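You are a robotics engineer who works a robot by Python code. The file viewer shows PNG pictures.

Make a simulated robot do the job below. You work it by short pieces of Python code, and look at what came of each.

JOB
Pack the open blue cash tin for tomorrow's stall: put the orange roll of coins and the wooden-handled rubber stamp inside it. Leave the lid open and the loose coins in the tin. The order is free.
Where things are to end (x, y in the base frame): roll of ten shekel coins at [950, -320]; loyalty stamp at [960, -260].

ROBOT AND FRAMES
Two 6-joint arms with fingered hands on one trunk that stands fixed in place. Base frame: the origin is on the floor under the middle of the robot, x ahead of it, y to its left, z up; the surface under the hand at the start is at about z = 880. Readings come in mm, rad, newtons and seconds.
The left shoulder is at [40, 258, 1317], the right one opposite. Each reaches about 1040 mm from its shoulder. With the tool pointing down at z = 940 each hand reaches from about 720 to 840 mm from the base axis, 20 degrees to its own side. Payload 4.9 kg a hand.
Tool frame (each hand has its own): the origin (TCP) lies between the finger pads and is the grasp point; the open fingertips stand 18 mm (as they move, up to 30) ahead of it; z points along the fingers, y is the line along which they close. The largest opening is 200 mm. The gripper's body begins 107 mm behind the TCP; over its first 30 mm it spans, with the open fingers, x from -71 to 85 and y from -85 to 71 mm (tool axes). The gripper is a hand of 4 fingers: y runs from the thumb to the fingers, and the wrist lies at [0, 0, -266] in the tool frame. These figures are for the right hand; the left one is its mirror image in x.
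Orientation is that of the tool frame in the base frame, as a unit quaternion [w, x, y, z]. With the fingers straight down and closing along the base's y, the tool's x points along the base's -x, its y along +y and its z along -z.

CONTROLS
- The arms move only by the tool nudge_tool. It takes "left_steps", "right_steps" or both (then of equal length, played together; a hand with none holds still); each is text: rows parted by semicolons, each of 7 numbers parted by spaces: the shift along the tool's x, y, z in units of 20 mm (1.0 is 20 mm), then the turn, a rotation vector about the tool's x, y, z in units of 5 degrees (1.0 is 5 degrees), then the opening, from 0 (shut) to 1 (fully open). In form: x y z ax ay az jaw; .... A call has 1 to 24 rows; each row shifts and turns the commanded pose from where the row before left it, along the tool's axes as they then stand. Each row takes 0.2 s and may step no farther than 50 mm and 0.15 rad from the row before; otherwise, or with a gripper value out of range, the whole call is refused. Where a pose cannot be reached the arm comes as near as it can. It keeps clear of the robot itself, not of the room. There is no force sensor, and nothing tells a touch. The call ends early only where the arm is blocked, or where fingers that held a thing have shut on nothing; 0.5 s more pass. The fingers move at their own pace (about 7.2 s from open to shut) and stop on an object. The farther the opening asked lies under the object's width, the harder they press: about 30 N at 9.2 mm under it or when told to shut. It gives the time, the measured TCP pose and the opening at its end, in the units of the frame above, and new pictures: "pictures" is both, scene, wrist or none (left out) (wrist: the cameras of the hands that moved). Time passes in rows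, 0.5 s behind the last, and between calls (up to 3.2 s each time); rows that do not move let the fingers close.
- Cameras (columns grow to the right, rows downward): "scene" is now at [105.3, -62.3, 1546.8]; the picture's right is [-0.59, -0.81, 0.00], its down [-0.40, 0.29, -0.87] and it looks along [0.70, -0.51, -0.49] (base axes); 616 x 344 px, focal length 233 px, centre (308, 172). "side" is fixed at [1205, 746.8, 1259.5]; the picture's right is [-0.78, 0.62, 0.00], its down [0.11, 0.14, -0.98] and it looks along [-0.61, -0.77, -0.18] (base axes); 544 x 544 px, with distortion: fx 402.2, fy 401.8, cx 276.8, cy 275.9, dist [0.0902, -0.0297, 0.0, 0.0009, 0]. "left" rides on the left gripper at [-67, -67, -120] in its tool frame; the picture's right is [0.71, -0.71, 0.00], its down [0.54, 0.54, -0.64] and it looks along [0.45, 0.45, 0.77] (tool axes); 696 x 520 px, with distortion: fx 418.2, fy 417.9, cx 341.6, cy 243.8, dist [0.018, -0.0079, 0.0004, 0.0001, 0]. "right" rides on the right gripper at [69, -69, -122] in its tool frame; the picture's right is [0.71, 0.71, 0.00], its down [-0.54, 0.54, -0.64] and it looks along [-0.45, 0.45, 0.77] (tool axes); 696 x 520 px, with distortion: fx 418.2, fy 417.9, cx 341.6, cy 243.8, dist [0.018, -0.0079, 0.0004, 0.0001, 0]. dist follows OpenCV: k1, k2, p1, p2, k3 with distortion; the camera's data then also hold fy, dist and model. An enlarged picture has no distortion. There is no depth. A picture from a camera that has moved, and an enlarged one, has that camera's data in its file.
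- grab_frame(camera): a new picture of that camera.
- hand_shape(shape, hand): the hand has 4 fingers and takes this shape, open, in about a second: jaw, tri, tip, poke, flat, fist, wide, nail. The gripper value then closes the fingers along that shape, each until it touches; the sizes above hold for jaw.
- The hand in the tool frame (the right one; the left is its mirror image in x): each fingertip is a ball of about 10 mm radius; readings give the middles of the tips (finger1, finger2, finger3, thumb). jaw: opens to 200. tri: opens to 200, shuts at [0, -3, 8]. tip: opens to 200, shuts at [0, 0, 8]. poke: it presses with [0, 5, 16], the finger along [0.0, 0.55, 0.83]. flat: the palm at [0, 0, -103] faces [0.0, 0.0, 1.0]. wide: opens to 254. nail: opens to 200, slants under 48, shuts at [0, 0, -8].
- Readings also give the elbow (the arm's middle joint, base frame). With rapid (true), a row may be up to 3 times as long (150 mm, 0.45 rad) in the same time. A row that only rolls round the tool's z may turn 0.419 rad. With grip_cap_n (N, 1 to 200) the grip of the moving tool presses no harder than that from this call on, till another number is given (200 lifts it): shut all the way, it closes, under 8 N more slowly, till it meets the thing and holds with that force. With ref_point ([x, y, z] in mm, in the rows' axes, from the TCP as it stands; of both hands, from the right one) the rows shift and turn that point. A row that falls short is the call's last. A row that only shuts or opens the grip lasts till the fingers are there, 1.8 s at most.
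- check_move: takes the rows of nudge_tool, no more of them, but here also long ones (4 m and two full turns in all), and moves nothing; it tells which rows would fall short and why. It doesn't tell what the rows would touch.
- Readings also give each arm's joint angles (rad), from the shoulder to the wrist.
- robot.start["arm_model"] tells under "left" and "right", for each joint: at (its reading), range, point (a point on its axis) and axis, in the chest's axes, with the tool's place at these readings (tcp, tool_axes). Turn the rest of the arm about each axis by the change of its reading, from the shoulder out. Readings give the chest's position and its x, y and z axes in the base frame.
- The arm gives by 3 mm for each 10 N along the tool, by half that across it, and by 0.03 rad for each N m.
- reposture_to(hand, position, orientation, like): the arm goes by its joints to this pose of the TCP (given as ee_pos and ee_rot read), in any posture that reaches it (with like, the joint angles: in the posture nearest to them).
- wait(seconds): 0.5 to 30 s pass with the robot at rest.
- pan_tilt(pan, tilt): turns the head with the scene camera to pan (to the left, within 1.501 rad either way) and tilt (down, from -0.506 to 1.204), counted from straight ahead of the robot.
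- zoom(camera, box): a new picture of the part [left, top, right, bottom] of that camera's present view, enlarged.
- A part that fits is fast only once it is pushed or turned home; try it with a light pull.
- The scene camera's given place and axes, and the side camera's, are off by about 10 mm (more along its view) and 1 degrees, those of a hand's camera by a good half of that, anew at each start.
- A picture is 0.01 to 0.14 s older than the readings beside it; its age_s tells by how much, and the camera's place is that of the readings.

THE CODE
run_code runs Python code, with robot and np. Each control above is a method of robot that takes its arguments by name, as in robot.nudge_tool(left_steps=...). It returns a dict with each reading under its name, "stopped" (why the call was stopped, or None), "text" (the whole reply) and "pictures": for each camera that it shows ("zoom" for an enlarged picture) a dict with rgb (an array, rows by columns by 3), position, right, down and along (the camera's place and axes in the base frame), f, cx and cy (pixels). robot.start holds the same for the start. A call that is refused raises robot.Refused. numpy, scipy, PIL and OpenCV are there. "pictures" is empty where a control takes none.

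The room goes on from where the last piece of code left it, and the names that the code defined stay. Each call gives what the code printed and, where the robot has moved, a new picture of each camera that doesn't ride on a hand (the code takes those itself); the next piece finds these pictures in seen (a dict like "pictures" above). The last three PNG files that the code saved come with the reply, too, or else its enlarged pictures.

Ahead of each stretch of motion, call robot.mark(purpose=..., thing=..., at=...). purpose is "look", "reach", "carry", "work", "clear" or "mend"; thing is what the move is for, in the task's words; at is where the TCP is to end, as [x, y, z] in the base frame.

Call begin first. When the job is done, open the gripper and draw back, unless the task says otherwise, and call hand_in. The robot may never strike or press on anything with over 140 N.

Request:
begin()

```text
The code runs in /workdir/runs/start0.
clock: 0.0
left_ee_pos: [444.3, 405.4, 1200.4]
left_ee_rot: [0.001, 0.0, 1.0, 0.0]
left_gripper_width: 199.9
left_shape: jaw
left_fingertips: [[-109.4, 0.1, 8.2], [-0.1, 109.2, 8.3], [109.4, -0.6, 8.5], [0.7, -110.3, 8.0]]
left_joint angles: [-0.024, 2.395, 0.0, 2.056, 2.728, -1.419, 2.325]
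left_elbow: [79.4, 513.4, 1589.4]
right_ee_pos: [427.7, -488.2, 1210.3]
right_ee_rot: [0.0, 0.188, 0.982, 0.0]
right_gripper_width: 199.9
right_shape: jaw
right_fingertips: [[109.6, 0.2, 8.3], [0.0, 108.6, 8.0], [-108.3, 0.4, 8.5], [-0.1, -110.2, 7.7]]
right_joint angles: [0.182, 1.93, 0.0, 1.979, -1.808, 1.953, 1.695]
right_elbow: [50.0, -607.4, 1450.7]
chest position: [0.1, -0.4, 1316.4]
chest axes: [[1.0, 0.0, 0.0], [0.0, 1.0, 0.0], [0.0, 0.0, 1.0]]
head pan, tilt: [-0.63, 0.517]
at 0 s; pictures: scene, side
```

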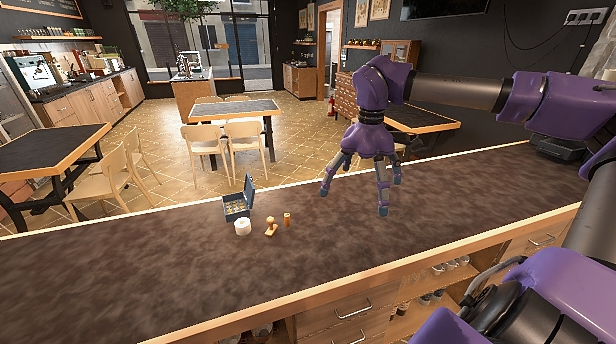

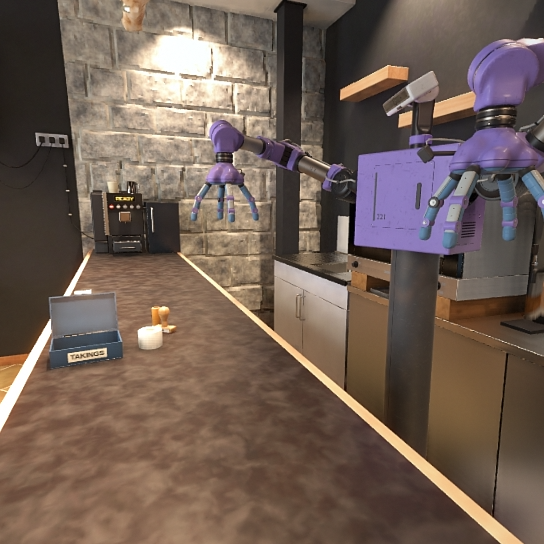

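```python
from PIL import Image
print(robot.start.keys())
print(robot.start['arm_model'])
z1=robot.zoom(camera='scene',box=[205,160,315,250])
z2=robot.zoom(camera='side',box=[35,265,195,385])
for z in (z1,z2):
    p=z['pictures']['zoom']; print({k:v for k,v in p.items() if k!='rgb'}, p['rgb'].shape)
```

```text
dict_keys(['stopped', 'text', 'clock', 'left_ee_pos', 'left_ee_rot', 'left_gripper_width', 'left_shape', 'left_fingertips', 'left_joint angles', 'left_elbow', 'right_ee_pos', 'right_ee_rot', 'right_gripper_width', 'right_shape', 'right_fingertips', 'right_joint angles', 'right_elbow', 'chest position', 'chest axes', 'head pan, tilt', 'pictures', 'arm_model'])
{'left': {'at': [-0.02374, 2.39372, 0.0, 2.0553, 2.72865, -1.41843, 2.32391], 'range': [[-1.15192, 2.96706], [-0.40143, 2.56563], [0.0, 0.0], [0.03491, 2.51327], [-2.86234, 2.86234], [-2.86234, 2.86234], [-3.00197, 3.00197]], 'point': [[40.0, 181.6, 0.0], [40.0, 258.1, 0.0], [42.0, 334.2, 82.1], [79.2, 511.9, 272.7], [206.6, 491.3, 247.5], [443.7, 405.6, 149.4], [443.8, 405.6, 94.4]], 'axis': [[0.0, -1.0, 0.0], [0.9997, 0.0, -0.0237], [0.0, 0.0, 0.0], [-0.0161, 0.7331, -0.6799], [-0.8765, 0.3168, 0.3624], [-0.5928, -0.6322, 0.499], [-0.0019, -0.0001, 1.0]], 'slides': [False, False, False, False, False, False, False], 'tcp': [444.2, 405.6, -116.3], 'tool_axes': [[-1.0, -0.0006, -0.0019], [-0.0006, 1.0, 0.0001], [0.0019, 0.0001, -1.0]]}, 'right': {'at': [0.18186, 1.92946, 0.0, 1.97868, -1.80816, 1.95233, 1.69419], 'range': [[-1.15192, 2.96706], [-0.40143, 2.56563], [0.0, 0.0], [0.03491, 2.51327], [-2.86234, 2.86234], [-2.86234, 2.86234], [-3.00197, 3.00197]], 'point': [[40.0, -181.7, 0.0], [40.0, -258.1, 0.0], [32.9, -362.9, 38.6], [48.5, -607.5, 134.8], [177.6, -588.4, 151.2], [428.6, -487.9, 159.0], [428.6,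 -487.9, 104.0]], 'axis': [[0.0, -1.0, 0.0], [-0.9835, 0.0, -0.1808], [0.0, 0.0, 0.0], [-0.1693, 0.351, 0.9209], [0.928, 0.3714, 0.029], [0.2193, 0.8378, -0.5001], [0.0, 0.0001, -1.0]], 'slides': [False, False, False, False, False, False, False], 'tcp': [428.6, -487.9, -106.7], 'tool_axes': [[-0.9288, 0.3705, 0.0001], [0.3705, 0.9288, 0.0001], [0.0, 0.0001, -1.0]]}}
{'position': array([ 105.3,  -62.3, 1546.8]), 'right': array([-0.5894, -0.8078,  0.    ]), 'down': array([-0.3989,  0.291 , -0.8696]), 'along': array([ 0.7025, -0.5125, -0.4938]), 'f': 890.4, 'cx': 491.5, 'cy': 45.9, 'age_s': 0.113} (344, 616, 3)
{'position': array([1205. ,  746.8, 1259.5]), 'right': array([-0.7825,  0.6226,  0.    ]), 'down': array([ 0.1136,  0.1428, -0.9832]), 'along': array([-0.6121, -0.7694, -0.1825]), 'f': 1415.0, 'cx': 829.2, 'cy': 100.7, 'age_s': 0.129} (544, 544, 3)
at 0 s; pictures: 002_zoom.png, 003_zoom.png
```

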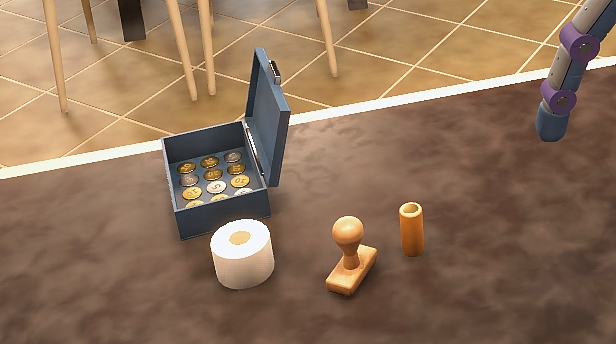

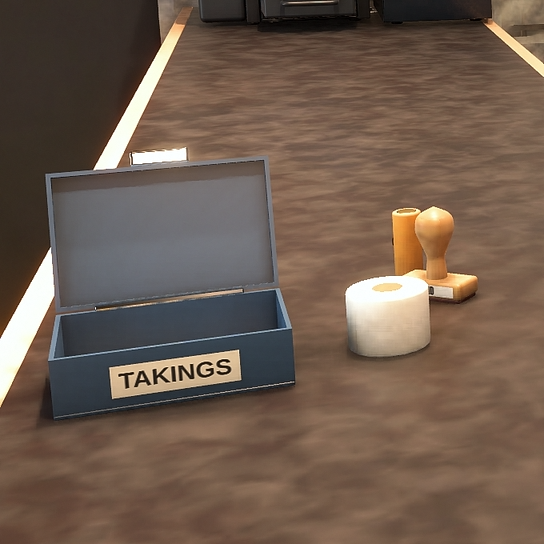

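```python
import cv2
def ray(p,u,v):
    if 'dist' in p and p.get('dist') is not None:
        K=np.array([[p['f'],0,p['cx']],[0,p.get('fy',p['f']),p['cy']],[0,0,1.]])
        x,y=cv2.undistortPoints(np.array([[[u,v]]],float),K,np.array(p['dist'],float))[0,0]
    else:
        x,y=(u-p['cx'])/p['f'],(v-p['cy'])/p['f']
    d=np.array(p['along'])+x*np.array(p['right'])+y*np.array(p['down'])
    return np.array(p['position'],float),d/np.linalg.norm(d)
def onz(p,u,v,z):
    o,d=ray(p,u,v); return o+d*(z-o[2])/d[2]
def tri(*obs):
    A=np.zeros((3,3));b=np.zeros(3);R=[]
    for p,u,v in obs:
        o,d=ray(p,u,v);M=np.eye(3)-np.outer(d,d);A+=M;b+=M@o;R.append((o,M))
    X=np.linalg.solve(A,b)
    return X.round(1),[round(float(np.linalg.norm(M@(X-o))),1) for o,M in R]
def proj(p,X):
    d=np.array(X,float)-np.array(p['position'])
    c=np.array([d@p['right'],d@p['down'],d@p['along']])
    if 'dist' in p and p.get('dist') is not None:
        K=np.array([[p['f'],0,p['cx']],[0,p.get('fy',p['f']),p['cy']],[0,0,1.]])
        return cv2.projectPoints(c[None],np.zeros(3),np.zeros(3),K,np.array(p['dist'],float))[0][0,0]
    return np.array([p['cx']+p['f']*c[0]/c[2],p['cy']+p['f']*c[1]/c[2]])
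def save(p,name,s=2):
    im=Image.fromarray(p['rgb']); im.resize((int(im.width*s),int(im.height*s)),Image.LANCZOS).save(name)
sA=robot.zoom(camera='scene',box=[210,168,270,228])['pictures']['zoom']
sB=robot.zoom(camera='scene',box=[245,200,305,245])['pictures']['zoom']
dB=robot.zoom(camera='side',box=[115,285,205,375])['pictures']['zoom']
dA=robot.zoom(camera='side',box=[40,282,130,372])['pictures']['zoom']
save(sA,'a.png');save(sB,'b.png');save(dB,'c.png')
for p in (sA,sB,dA,dB): print(p['f'],p['cx'],p['cy'])
```

```text
1335.6 697.9 22.9
1780.7 560.3 -214.0
2462.4 1422.1 -36.5
2445.0 974.3 -54.6
at 0 s; pictures: a.png, b.png, c.png
```

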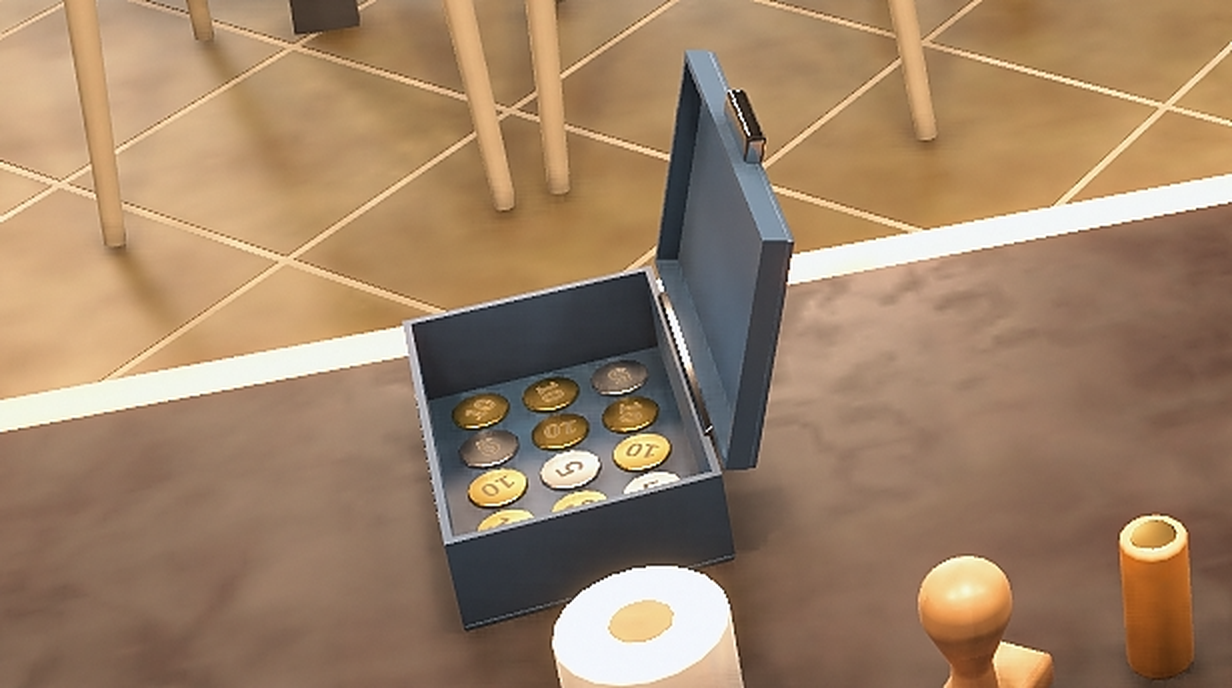

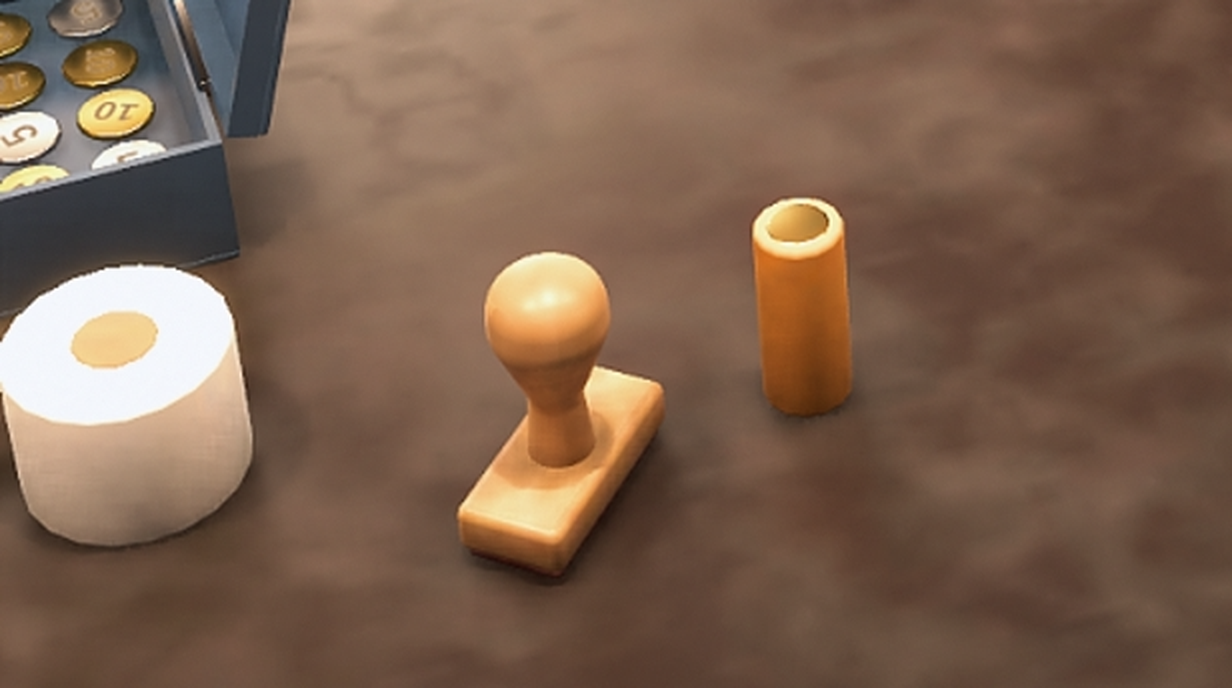

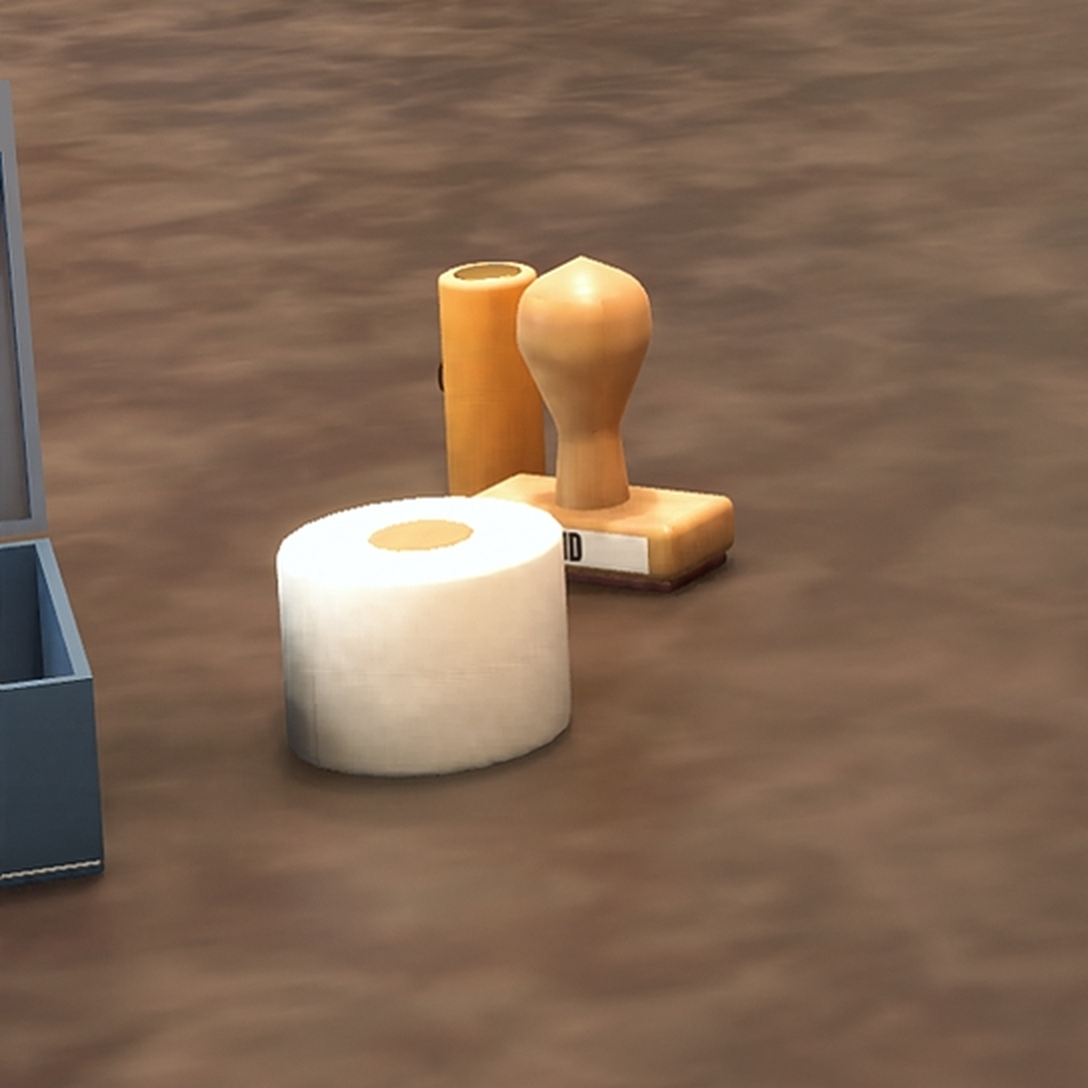

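```python
save(dA,'d.png')
r0=robot.grab_frame(camera='right')['pictures']['right']
l0=robot.grab_frame(camera='left')['pictures']['left']
save(r0,'e.png',1.5);save(l0,'f.png',1.5)
print({k:v for k,v in r0.items() if k!='rgb'})
```

```text
{'position': array([ 337.8, -527.8, 1331.7]), 'right': array([-0.3949,  0.9188, -0.0011]), 'down': array([0.7021, 0.3025, 0.6446]), 'along': array([ 0.5925,  0.2537, -0.7645]), 'f': 418.2, 'cx': 341.6, 'cy': 243.8, 'fy': 417.9, 'dist': array([ 0.018 , -0.0079,  0.0004,  0.0001,  0.    ]), 'model': 'radial', 'age_s': 0.124}
at 0 s; pictures: d.png, e.png, f.png
```

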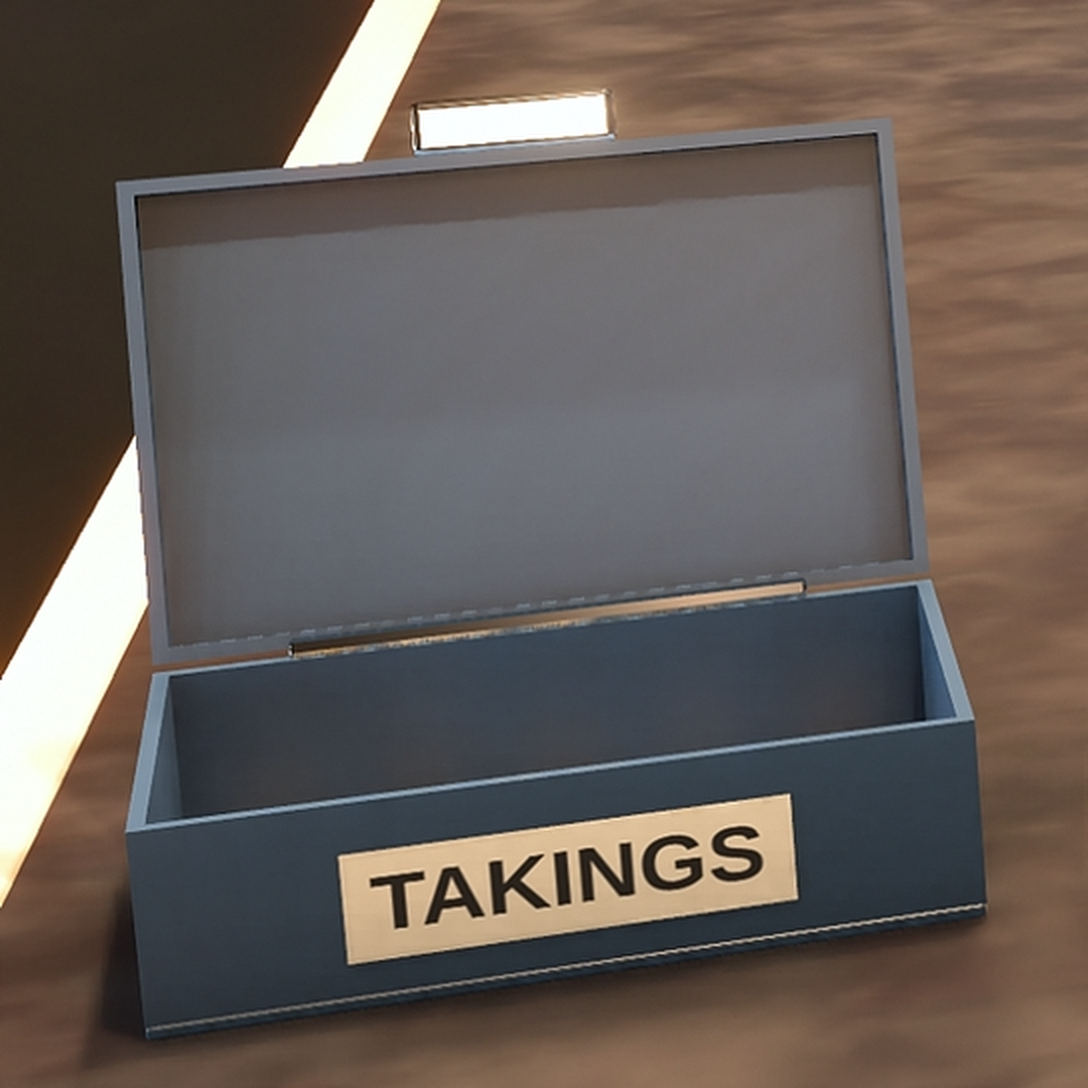

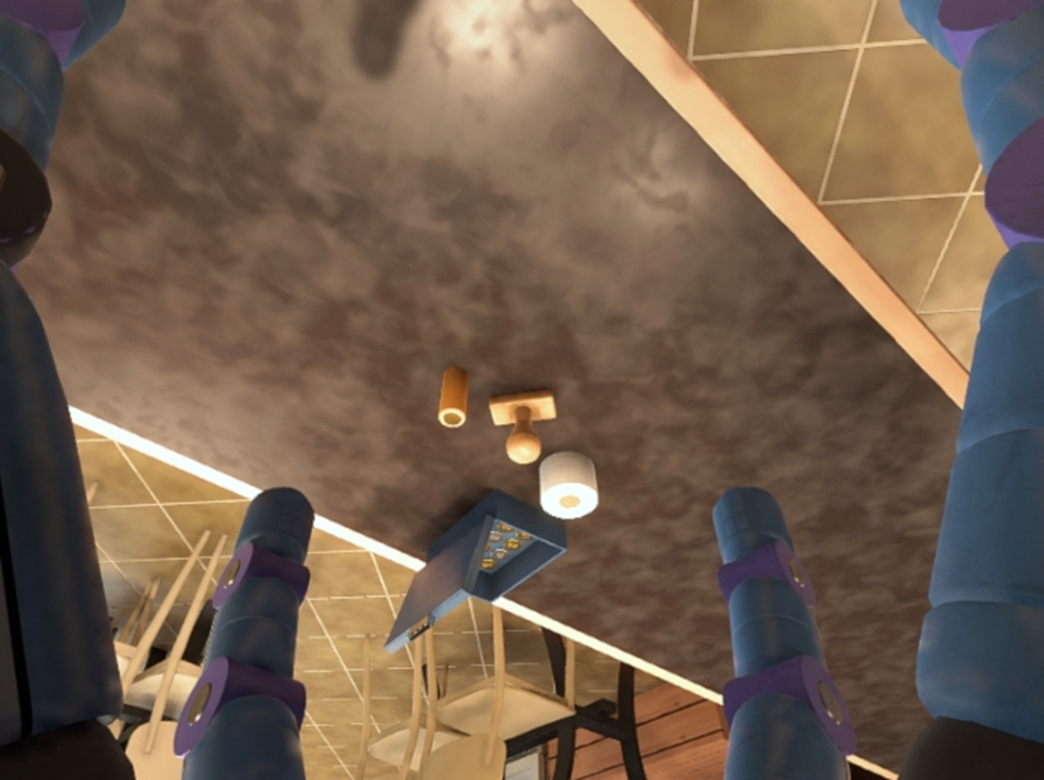

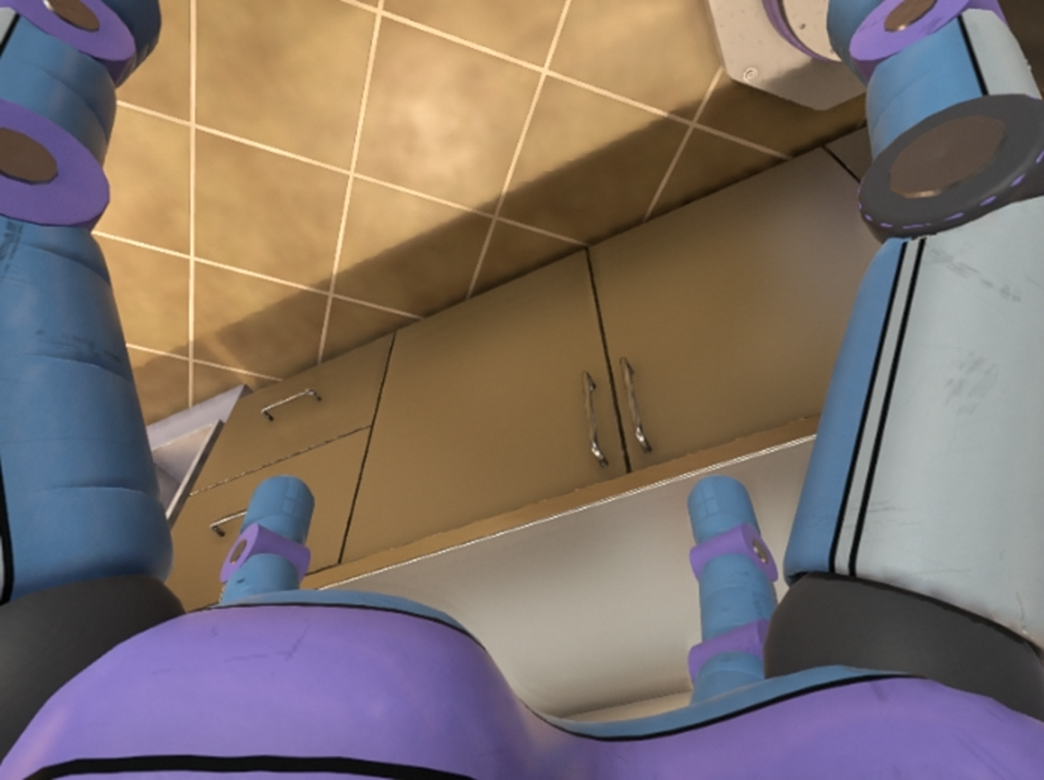

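```python
rA=robot.zoom(camera='right',box=[250,235,420,355])['pictures']['zoom']
rB=robot.zoom(camera='right',box=[240,315,400,440])['pictures']['zoom']
save(rA,'a.png');save(rB,'b.png')
h=lambda p,u,v:(p,u/2-.25,v/2-.25)
pts={'rim far front':(h(sA,404,322),h(dA,126,831)),
'rim near front':(h(sA,444,545),h(dA,974,720)),
'rim near back':(h(sA,722,473),h(dA,930,581)),
'rim far back':(h(sA,652,267),h(dA,154,673)),
'bot near front':(h(sA,466,629),h(dA,986,915)),
'lid top far':(h(sA,686,52),h(dA,116,182)),
'lid top near':(h(sA,764,240),h(dA,891,118)),
'roll top':(h(sB,798,222),h(dB,488,271)),
'stamp knob':(h(sB,547,312),h(dB,585,322)),
'paper top':(h(sB,114,339),h(dB,421,535)),
}
for k,v in pts.items(): print(k,tri(*v))
```

```text
rim far front (array([1055.8, -260. ,  920.4]), [3.2, 3.2])
rim near front (array([ 909.8, -226.4,  919.9]), [2.5, 2.5])
rim near back (array([ 888.1, -323.3,  920.3]), [2.0, 2.0])
rim far back (array([1033.7, -356.1,  920.6]), [3.2, 3.2])
bot near front (array([ 910.2, -227.4,  878.7]), [1.9, 1.9])
lid top far (array([1027.3, -381.8, 1018.3]), [3.6, 3.6])
lid top near (array([ 881.3, -349.2, 1018.2]), [2.5, 2.5])
roll top (array([ 745.7, -424.5,  937.1]), [1.5, 1.5])
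stamp knob (array([ 750.3, -353.1,  940.1]), [1.5, 1.5])
paper top (array([ 825.5, -266.5,  923.2]), [2.1, 2.1])
at 0 s; pictures: a.png, b.png
```

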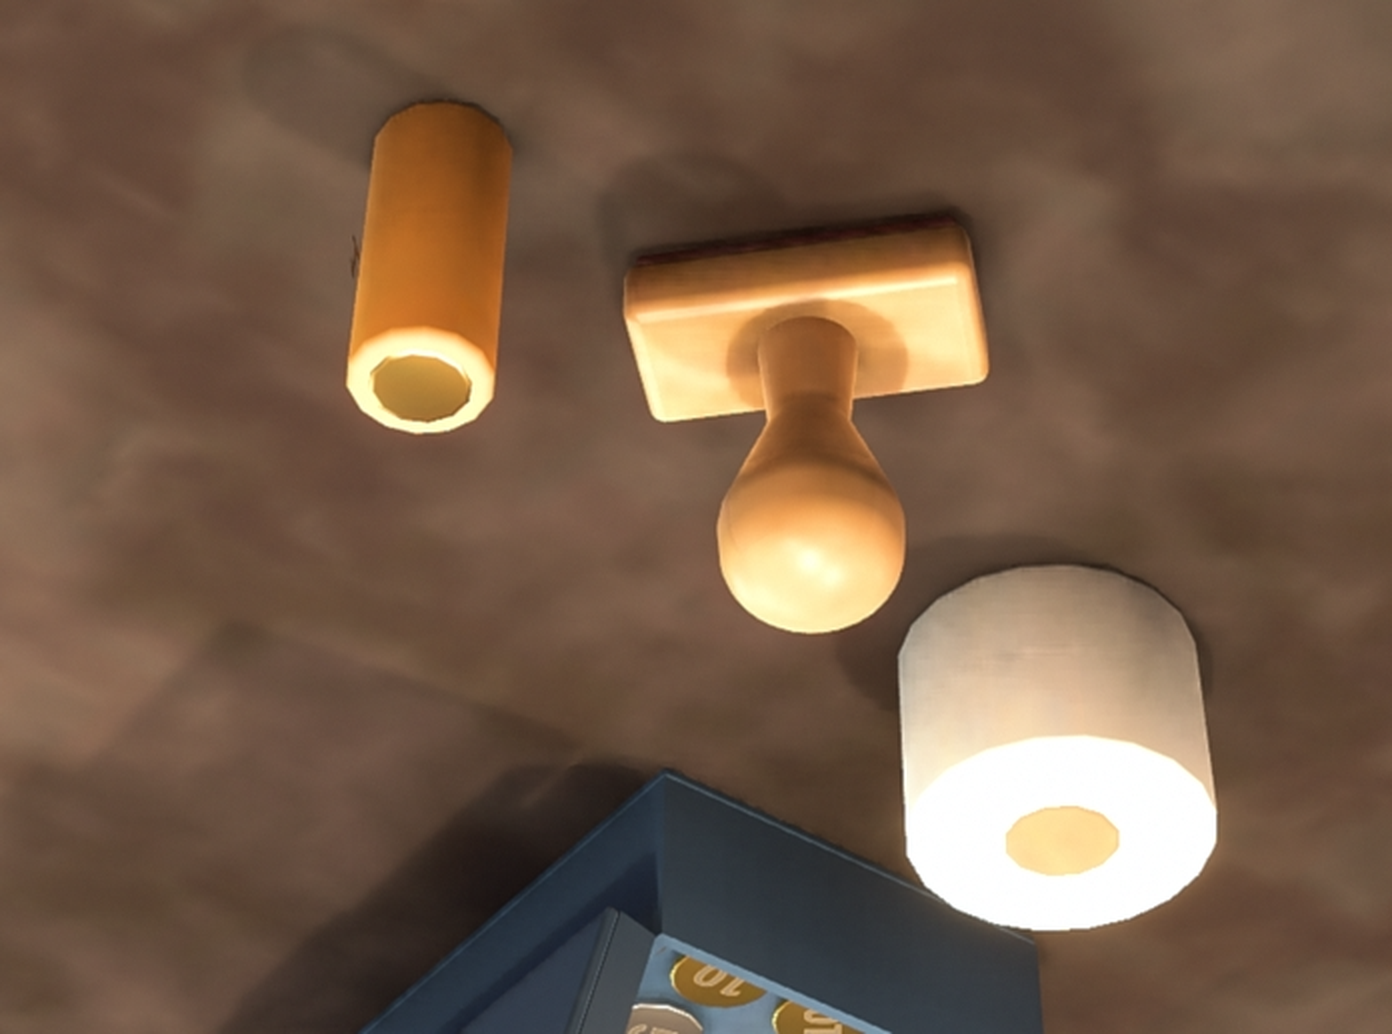

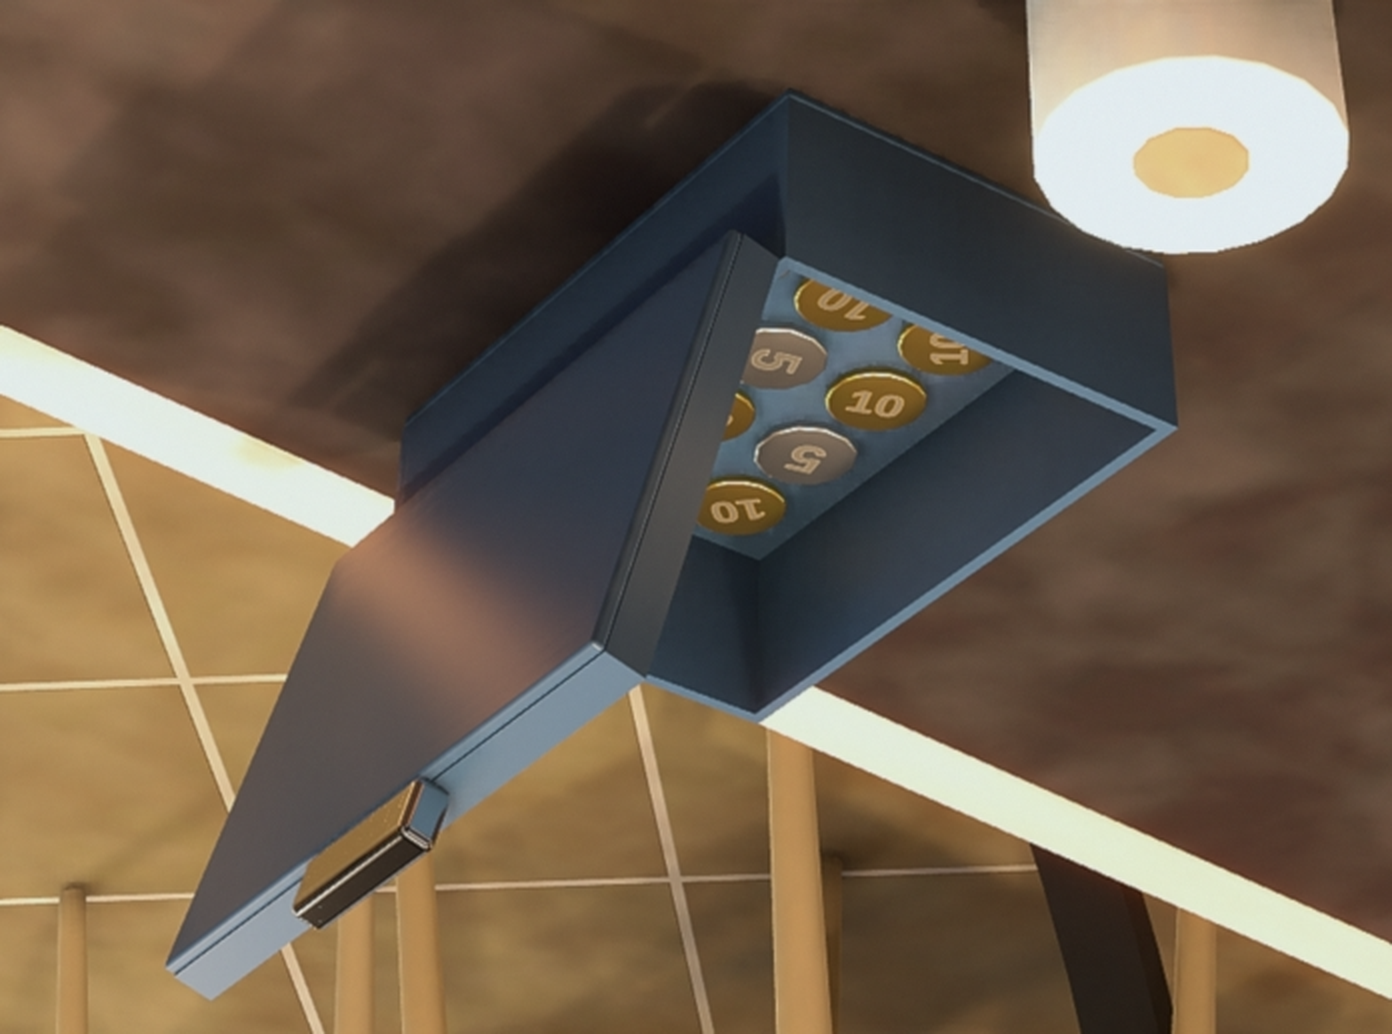

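```python
from scipy.spatial.transform import Rotation as Rot, Slerp
from scipy.optimize import least_squares, minimize
AM=robot.start['arm_model']['right']; CH=np.array([0,0,1317.])
def fk(q,full=False):
    T=np.eye(4);P=[]
    for i in range(7):
        a=np.array(AM['axis'][i]);p=np.array(AM['point'][i])
        P.append(T[:3,:3]@p+T[:3,3]+CH)
        if np.linalg.norm(a)<.5: continue
        R=Rot.from_rotvec(a/np.linalg.norm(a)*(q[i]-AM['at'][i])).as_matrix()
        M=np.eye(4);M[:3,:3]=R;M[:3,3]=p-R@p;T=T@M
    pos=T[:3,:3]@np.array(AM['tcp'])+T[:3,3]+CH
    R=T[:3,:3]@np.array(AM['tool_axes']).T
    return (pos,R,P) if full else (pos,R)
q0=np.array(AM['at'])
for e in [0.035,0.1,0.2,0.3,0.4,0.5,0.6,0.8]:
    q=q0.copy();q[3]=e
    _,_,P=fk(q,True);print(e,np.linalg.norm(P[5]-P[1]))
hA=robot.zoom(camera='scene',box=[305,105,425,225])['pictures']['zoom']
hB=robot.zoom(camera='side',box=[178,140,270,232])['pictures']['zoom']
hC=robot.zoom(camera='side',box=[404,115,544,255])['pictures']['zoom']
save(hA,'a.png');save(hB,'b.png');save(hC,'c.png')
```

```text
0.035 772.0541444189688
0.1 773.3362353896744
0.2 773.7152267169955
0.3 772.1622909105823
0.4 768.6813213582545
0.5 763.2810455992511
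0.6 755.9750042665497
0.8 735.7236457673082
at 0 s; pictures: a.png, b.png, c.png
```

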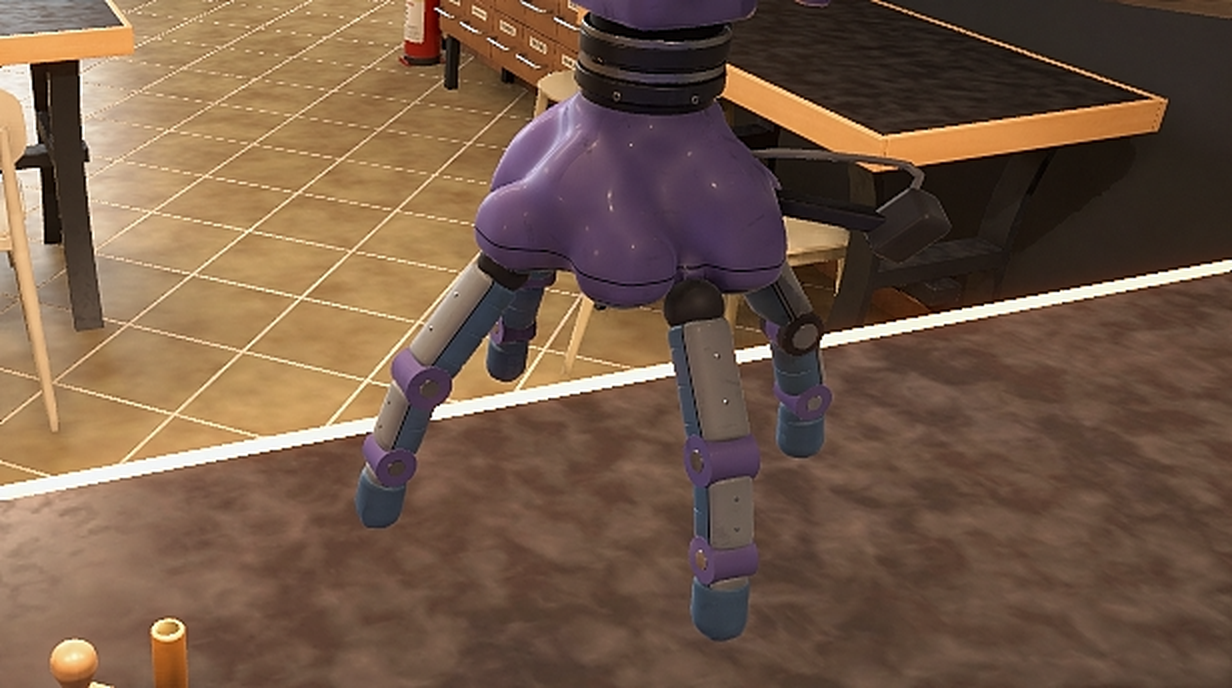

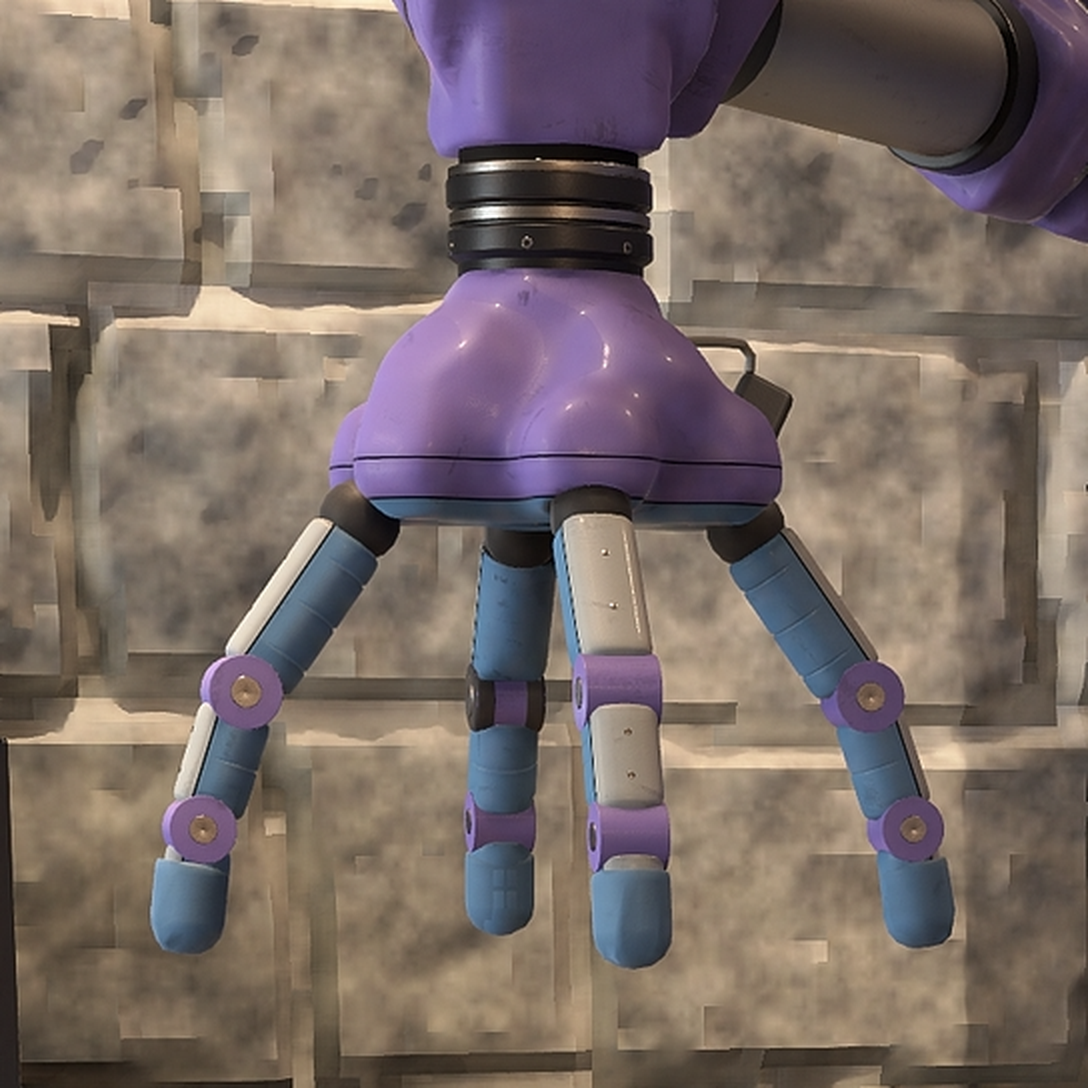

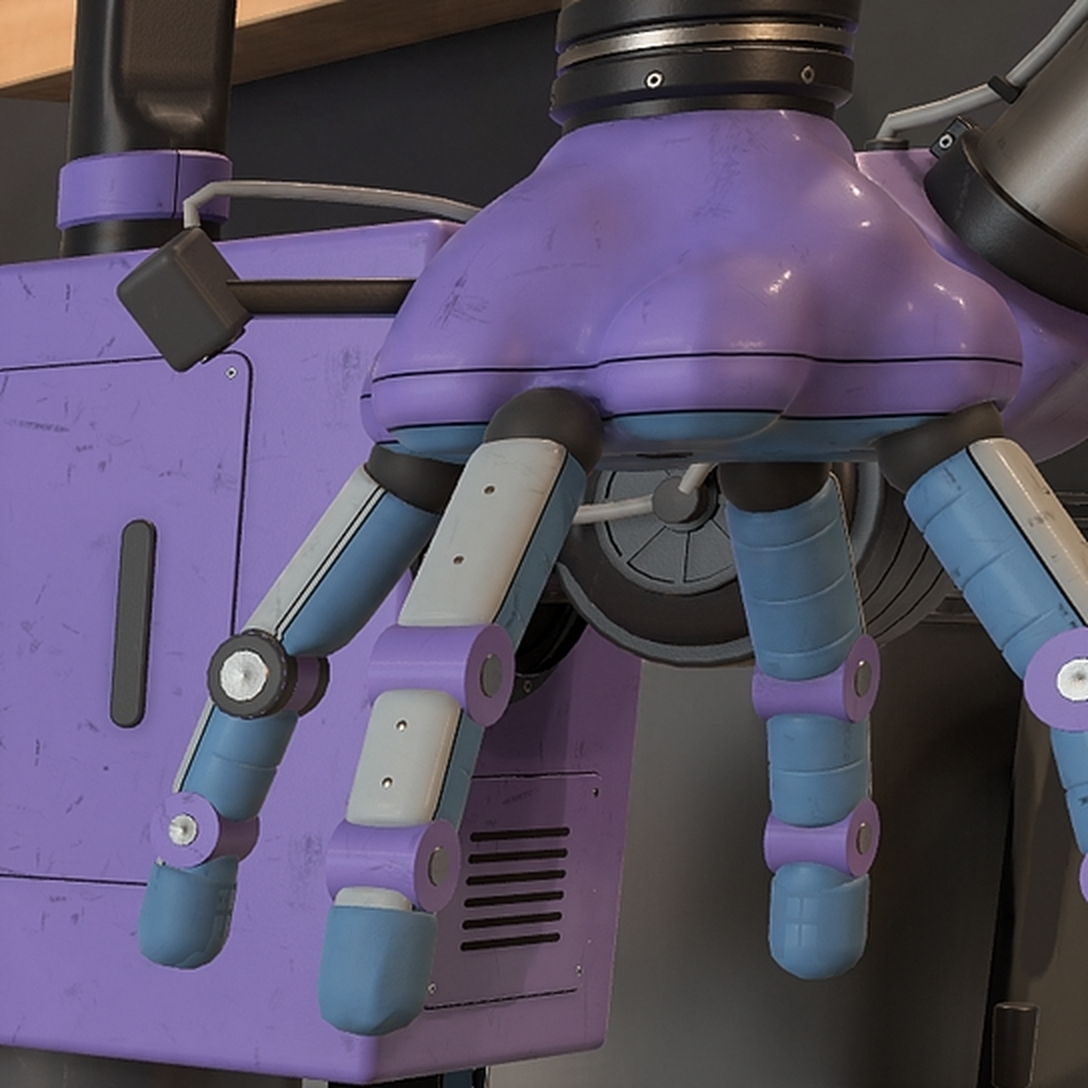

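```python
def Rq(q): return Rot.from_quat([q[1],q[2],q[3],q[0]]).as_matrix()
S=robot.start
pR,RR=np.array(S['right_ee_pos']),Rq(S['right_ee_rot'])
pL,RL=np.array(S['left_ee_pos']),Rq(S['left_ee_rot'])
tips=np.array([[110,0,8],[0,110,8],[-110,0,8],[0,-110,8.]])
for t in tips:
    print(t,(proj(hA,pR+RR@t)*2).round(),(proj(hB,pR+RR@t)*2).round(),(proj(hC,pL+RL@t)*2).round(),(proj(r0,pR+RR@t)*1.5).round())
t1=robot.zoom(camera='right',box=[140,305,240,385])['pictures']['zoom']
t2=robot.zoom(camera='right',box=[450,305,550,385])['pictures']['zoom']
save(t1,'a.png',1);save(t2,'b.png',1)
for t in tips[1:3]: print(proj(t1,pR+RR@t),proj(t2,pR+RR@t))
```

```text
[110.   0.   8.] [753. 639.] [988. 906.] [876. 927.] [958. -17.]
[  0. 110.   8.] [397. 521.] [706. 926.] [1218.  988.] [746. 517.]
[-110.    0.    8.] [528. 374.] [263. 915.] [431. 979.] [285. 517.]
[   0. -110.    8.] [834. 454.] [570. 897.] [241. 921.] [ 79. -16.]
[2331.25805867  257.6321769 ] [333.13613641 257.93084775]
[348.93780703 257.26392443] [-1651.30855305   257.56220062]
at 0 s; pictures: a.png, b.png
```

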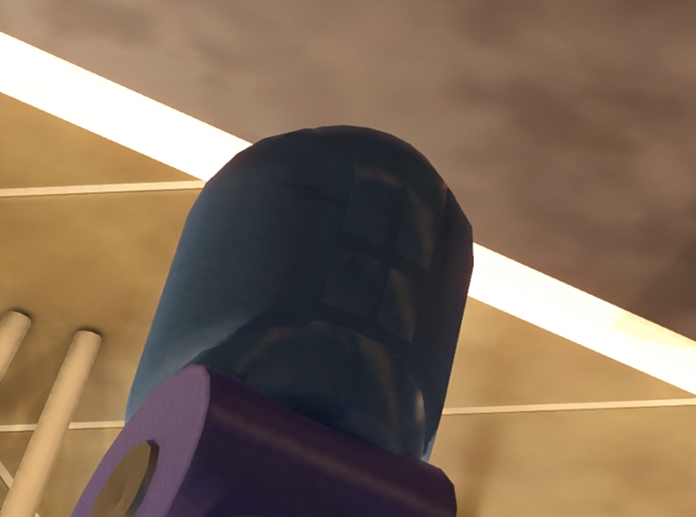

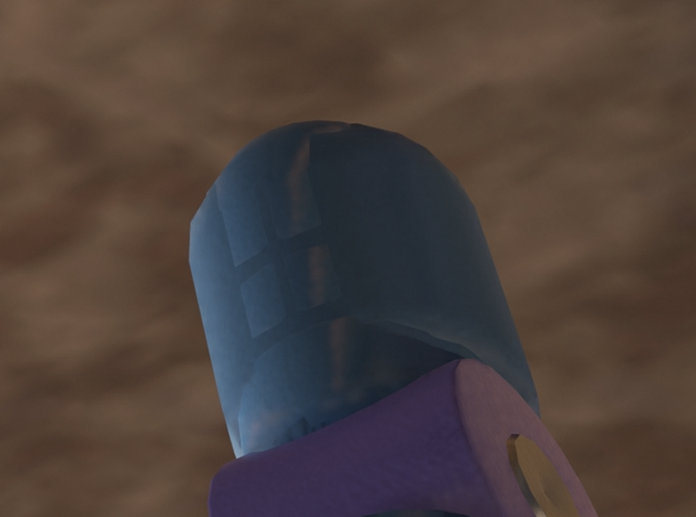

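```python
def corr(p,c):
    B=np.array([p['right'],p['down'],p['along']]).T
    B2=B@Rot.from_rotvec(np.radians(c[3:6])).as_matrix()
    q=dict(p);q['position']=np.array(p['position'])+B@c[:3];q['right'],q['down'],q['along']=B2.T
    return q
OBS=[] # cam, pic, name or point, u, v, sigma(px)
def ob(cam,p,name,u,v,s=2,sig=1.5): OBS.append((cam,p,name,(u+.5)/s-.5,(v+.5)/s-.5,sig))
pR=(pR+fk(q0)[0])/2
for t,uv in zip(tips,[(720,612),(380,505),(507,362),(801,436)]): ob('scene',hA,pR+RR@t,*uv,sig=1.5)
for t,uv in zip(tips,[(919,912),(631,930),(187,918),(500,902)]): ob('side',hB,pR+RR@t,*uv,sig=2)
for t,uv in zip(tips[[0,2,3]],[(817,934),(373,983),(182,927)]): ob('side',hC,pL+RL@t,*uv,sig=3)
ob('right',t1,pR+RR@tips[2],332,262,1,12);ob('right',t2,pR+RR@tips[1],335,258,1,12)
for k,v in pts.items():
    OBS.append(('scene',v[0][0],k,v[0][1],v[0][2],1.2));OBS.append(('side',v[1][0],k,v[1][1],v[1][2],1.2))
for k,p,u,v in [('roll top',rA,421,382),('stamp knob',rA,812,540),('paper top',rA,1062,840),('rim near front',rB,1177,427),('rim far front',rB,759,721),('rim near back',rB,785,257),('lid top near',rB,646,679),('lid top far',rB,211,999),('bot near front',rB,1165,264)]: ob('right',p,k,u,v)
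ob('right',rB,'bot near back',790,89);ob('scene',sA,'bot near back',734,559)
for k,a,b in [('coin f1',(738,508),(481,410)),('coin f2',(806,455),(489,447)),('coin f3',(876,401),(498,486)),('coin m3',(778,358),(570,468))]:
    ob('right',rB,k,*a);ob('scene',sA,k,*b)
CAMS=['scene','side','right']
def BA():
    global CC,PT
    names=sorted({o[2] for o in OBS if isinstance(o[2],str)})
    X0=[tri(*[(o[1],o[3],o[4]) for o in OBS if isinstance(o[2],str) and o[2]==n])[0] for n in names]
    sg=np.array([7,7,12,.8,.8,.8]*2+[4,4,6,.5,.5,.5])
    def res(x):
        r=list(x[:18]/sg)
        for cam,p,n,u,v,s in OBS:
            i=CAMS.index(cam);X=x[18+3*names.index(n):][:3] if isinstance(n,str) else n
            r+=list((proj(corr(p,x[6*i:6*i+6]),X)-[u,v])/s)
        return np.array(r)
    s=least_squares(res,np.r_[np.zeros(18),np.ravel(X0)])
    CC={c:s.x[6*i:6*i+6] for i,c in enumerate(CAMS)}
    PT={n:s.x[18+3*i:][:3] for i,n in enumerate(names)}
    sd=np.sqrt(np.diag(np.linalg.inv(s.jac.T@s.jac)))
    print('rms',np.sqrt(np.mean(s.fun**2)).round(2),'max',abs(s.fun).max().round(1))
    for c in CC: print(c,CC[c].round(2))
    for i,n in enumerate(names): print(n,PT[n].round(1),sd[18+3*i:][:3].round(1))
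    return s
s=BA()
```

```text
rms 0.38 max 2.0
scene [  1.06   1.66 -23.79  -0.33   0.46   0.48]
side [ 5.75  3.21  4.19  0.24  0.64 -0.23]
right [ 0.28 -1.32  3.71 -0.66  0.09  0.04]
bot near back [ 870.8 -316.9  879.1] [2.7 2.1 2.4]
bot near front [ 893.2 -220.2  879.7] [2.  2.1 1.9]
coin f1 [1013.1 -271.3  883.7] [3.3 2.4 2.8]
coin f2 [ 987.  -265.1  883.5] [3.1 2.4 2.7]
coin f3 [ 960.7 -259.   883.6] [3.  2.3 2.6]
coin m3 [ 953.4 -285.7  884.1] [3.  2.3 2.6]
lid top far [1009.1 -378.5 1018.5] [1.6 2.1 2.1]
lid top near [ 863.4 -343.9 1018.7] [1.5 1.7 1.6]
paper top [ 808.1 -259.8  923.9] [1.7 1.8 1.5]
rim far back [1015.1 -351.8  920.7] [1.8 2.5 2.2]
rim far front [1038.3 -255.1  920.6] [2.  2.4 2.3]
rim near back [ 869.9 -317.3  920.7] [1.7 1.9 1.7]
rim near front [ 892.9 -220.2  920.6] [1.9 2.  1.8]
roll top [ 725.8 -418.4  937.3] [1.4 1.5 1.3]
stamp knob [ 731.6 -346.4  940.7] [1.5 1.5 1.3]
at 0 s; pictures: none, as the robot has not moved
```

```python
def cp(cam,p): return corr(p,CC[cam])
c=[onz(cp('right',rA),u/2,v/2,894) for u,v in [(626,318),(975,272),(990,381),(655,423)]]
print(np.round(c,1)); d=(c[1]-c[0]+c[2]-c[3])/2; print(np.degrees(np.arctan2(d[1],d[0]))-180,np.linalg.norm(d),np.mean(c,0))
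c=[onz(cp('scene',sB),u/2,v/2,894) for u,v in [(457,512),(560,538),(665,386),(593,365)]]
print(np.round(c,1)); d=c[2]-c[1];print(np.degrees(np.arctan2(d[1],d[0])))
# heights from the side view
def zat(p,u,v,X):
    o,d=ray(p,u,v);t=((X[:2]-o[:2])@d[:2])/(d[:2]@d[:2]);return o+t*d
pb=cp('side',dB)
for n,(u,v) in dict(apex=(583,256),sl=(530,283),sr=(637,280),wl=(517,325),wr=(652,322),cl=(531,375),cr=(640,372),nl=(560,432),nr=(620,430),foot=(593,498)).items(): print(n,zat(pb,u/2,v/2,PT['stamp knob']).round(1))
print('roll dia',np.linalg.norm(onz(cp('right',rA),347/2,382/2,936)-onz(cp('right',rA),495/2,382/2,936)))
print('knob dia',np.linalg.norm(onz(cp('right',rA),718/2,540/2,940)-onz(cp('right',rA),906/2,540/2,940)))
print('paper dia',np.linalg.norm(onz(cp('right',rA),906/2,830/2,923)-onz(cp('right',rA),1217/2,830/2,923)))
TC=np.mean([PT[k] for k in PT if k.startswith('rim')],0)
U=PT['rim far back']+PT['rim far front']-PT['rim near back']-PT['rim near front'];U[2]=0;U/=np.linalg.norm(U);V=np.cross([0,0,1],U)
print(TC,np.degrees(np.arctan2(U[1],U[0])))
def tin(u,v,z): return np.r_[(TC+u*U+v*V)[:2],z]
def ori(psi,th,roll=0):
    # tool leans th deg from the vertical towards azimuth psi; camera on top; fingers in an X
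    ps,t=np.radians([psi,th]);f=np.array([np.cos(ps),np.sin(ps),0]);up=np.array([0,0,1.])
    z=f*np.sin(t)-up*np.cos(t);top=f*np.cos(t)+up*np.sin(t)
    x=Rot.from_rotvec(z*np.radians(45+roll)).apply(top)
    return np.array([x,np.cross(z,x),z]).T
lo=np.array([r[0] for r in AM['range']]);hi=np.array([r[1] for r in AM['range']]);IX=[0,1,3,4,5,6]
def ik(p,R,qs):
    def f(x):
        q=np.zeros(7);q[IX]=x;a,B=fk(q);return np.r_[a-p,300*Rot.from_matrix(B@R.T).as_rotvec()]
    s=least_squares(f,np.clip(np.array(qs)[IX],lo[IX]+1e-4,hi[IX]-1e-4),bounds=(lo[IX],hi[IX]));q=np.zeros(7);q[IX]=s.x
    return q,np.linalg.norm(s.fun)
SH=np.array([40,-258.1,1317])
for nm,G in [('roll',tin(0,-20,928)),('roll-8',tin(-8,-20,928)),('stamp',tin(0,24,945))]:
    print(nm,G.round())
    for psi in [0,-13,-20,-25,-30]:
        print(psi,[int(np.linalg.norm(G-274*ori(psi,th)[:,2]-SH)) for th in (30,33,36,39,42,45,48)])
```

```text
[[ 738.8 -378.6  894. ]
 [ 704.2 -326.6  894. ]
 [ 727.6 -312.4  894. ]
 [ 761.5 -363.7  894. ]]
-56.455136195036275 61.92974294821416 [ 733.01856848 -345.32096805  894.        ]
[[ 727.5 -313.8  894. ]
 [ 703.7 -330.4  894. ]
 [ 735.7 -380.   894. ]
 [ 754.4 -368.6  894. ]]
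-57.117390056700806
apex [ 731.3 -346.2  956.8]
sl [ 742.8 -351.1  951. ]
sr [ 720.  -341.3  950.1]
wl [ 746.  -352.3  940.8]
wr [ 717.2 -340.   939.4]
cl [ 743.5 -351.3  928.2]
cr [ 720.2 -341.4  927.1]
nl [ 737.9 -349.   913.4]
nr [ 725.  -343.5  912.9]
foot [ 731.5 -346.3  896.2]
roll dia 24.083104716737
knob dia 31.642320904561295
paper dia 59.539194088492025
[ 954.05037006 -286.12089433  920.66665041] -13.437387571067342
roll [ 949. -306.  928.]
0 [788, 778, 768, 759, 750, 743, 736]
-13 [790, 780, 770, 762, 753, 746, 740]
-20 [795, 785, 776, 767, 760, 753, 747]
-25 [799, 790, 781, 773, 766, 760, 754]
-30 [805, 796, 788, 781, 774, 768, 763]
roll-8 [ 942. -304.  928.]
0 [780, 770, 760, 751, 743, 735, 729]
-13 [783, 772, 763, 754, 746, 739, 732]
-20 [787, 777, 768, 760, 752, 745, 739]
-25 [792, 782, 774, 766, 759, 752, 747]
-30 [797, 789, 781, 773, 767, 761, 755]
stamp [ 960. -263.  945.]
0 [794, 783, 773, 763, 755, 747, 740]
-13 [798, 787, 778, 769, 760, 753, 746]
-20 [803, 793, 784, 776, 768, 761, 755]
-25 [808, 799, 790, 782, 775, 768, 763]
-30 [814, 806, 798, 790, 784, 778, 772]
at 0 s; pictures: none, as the robot has not moved
```

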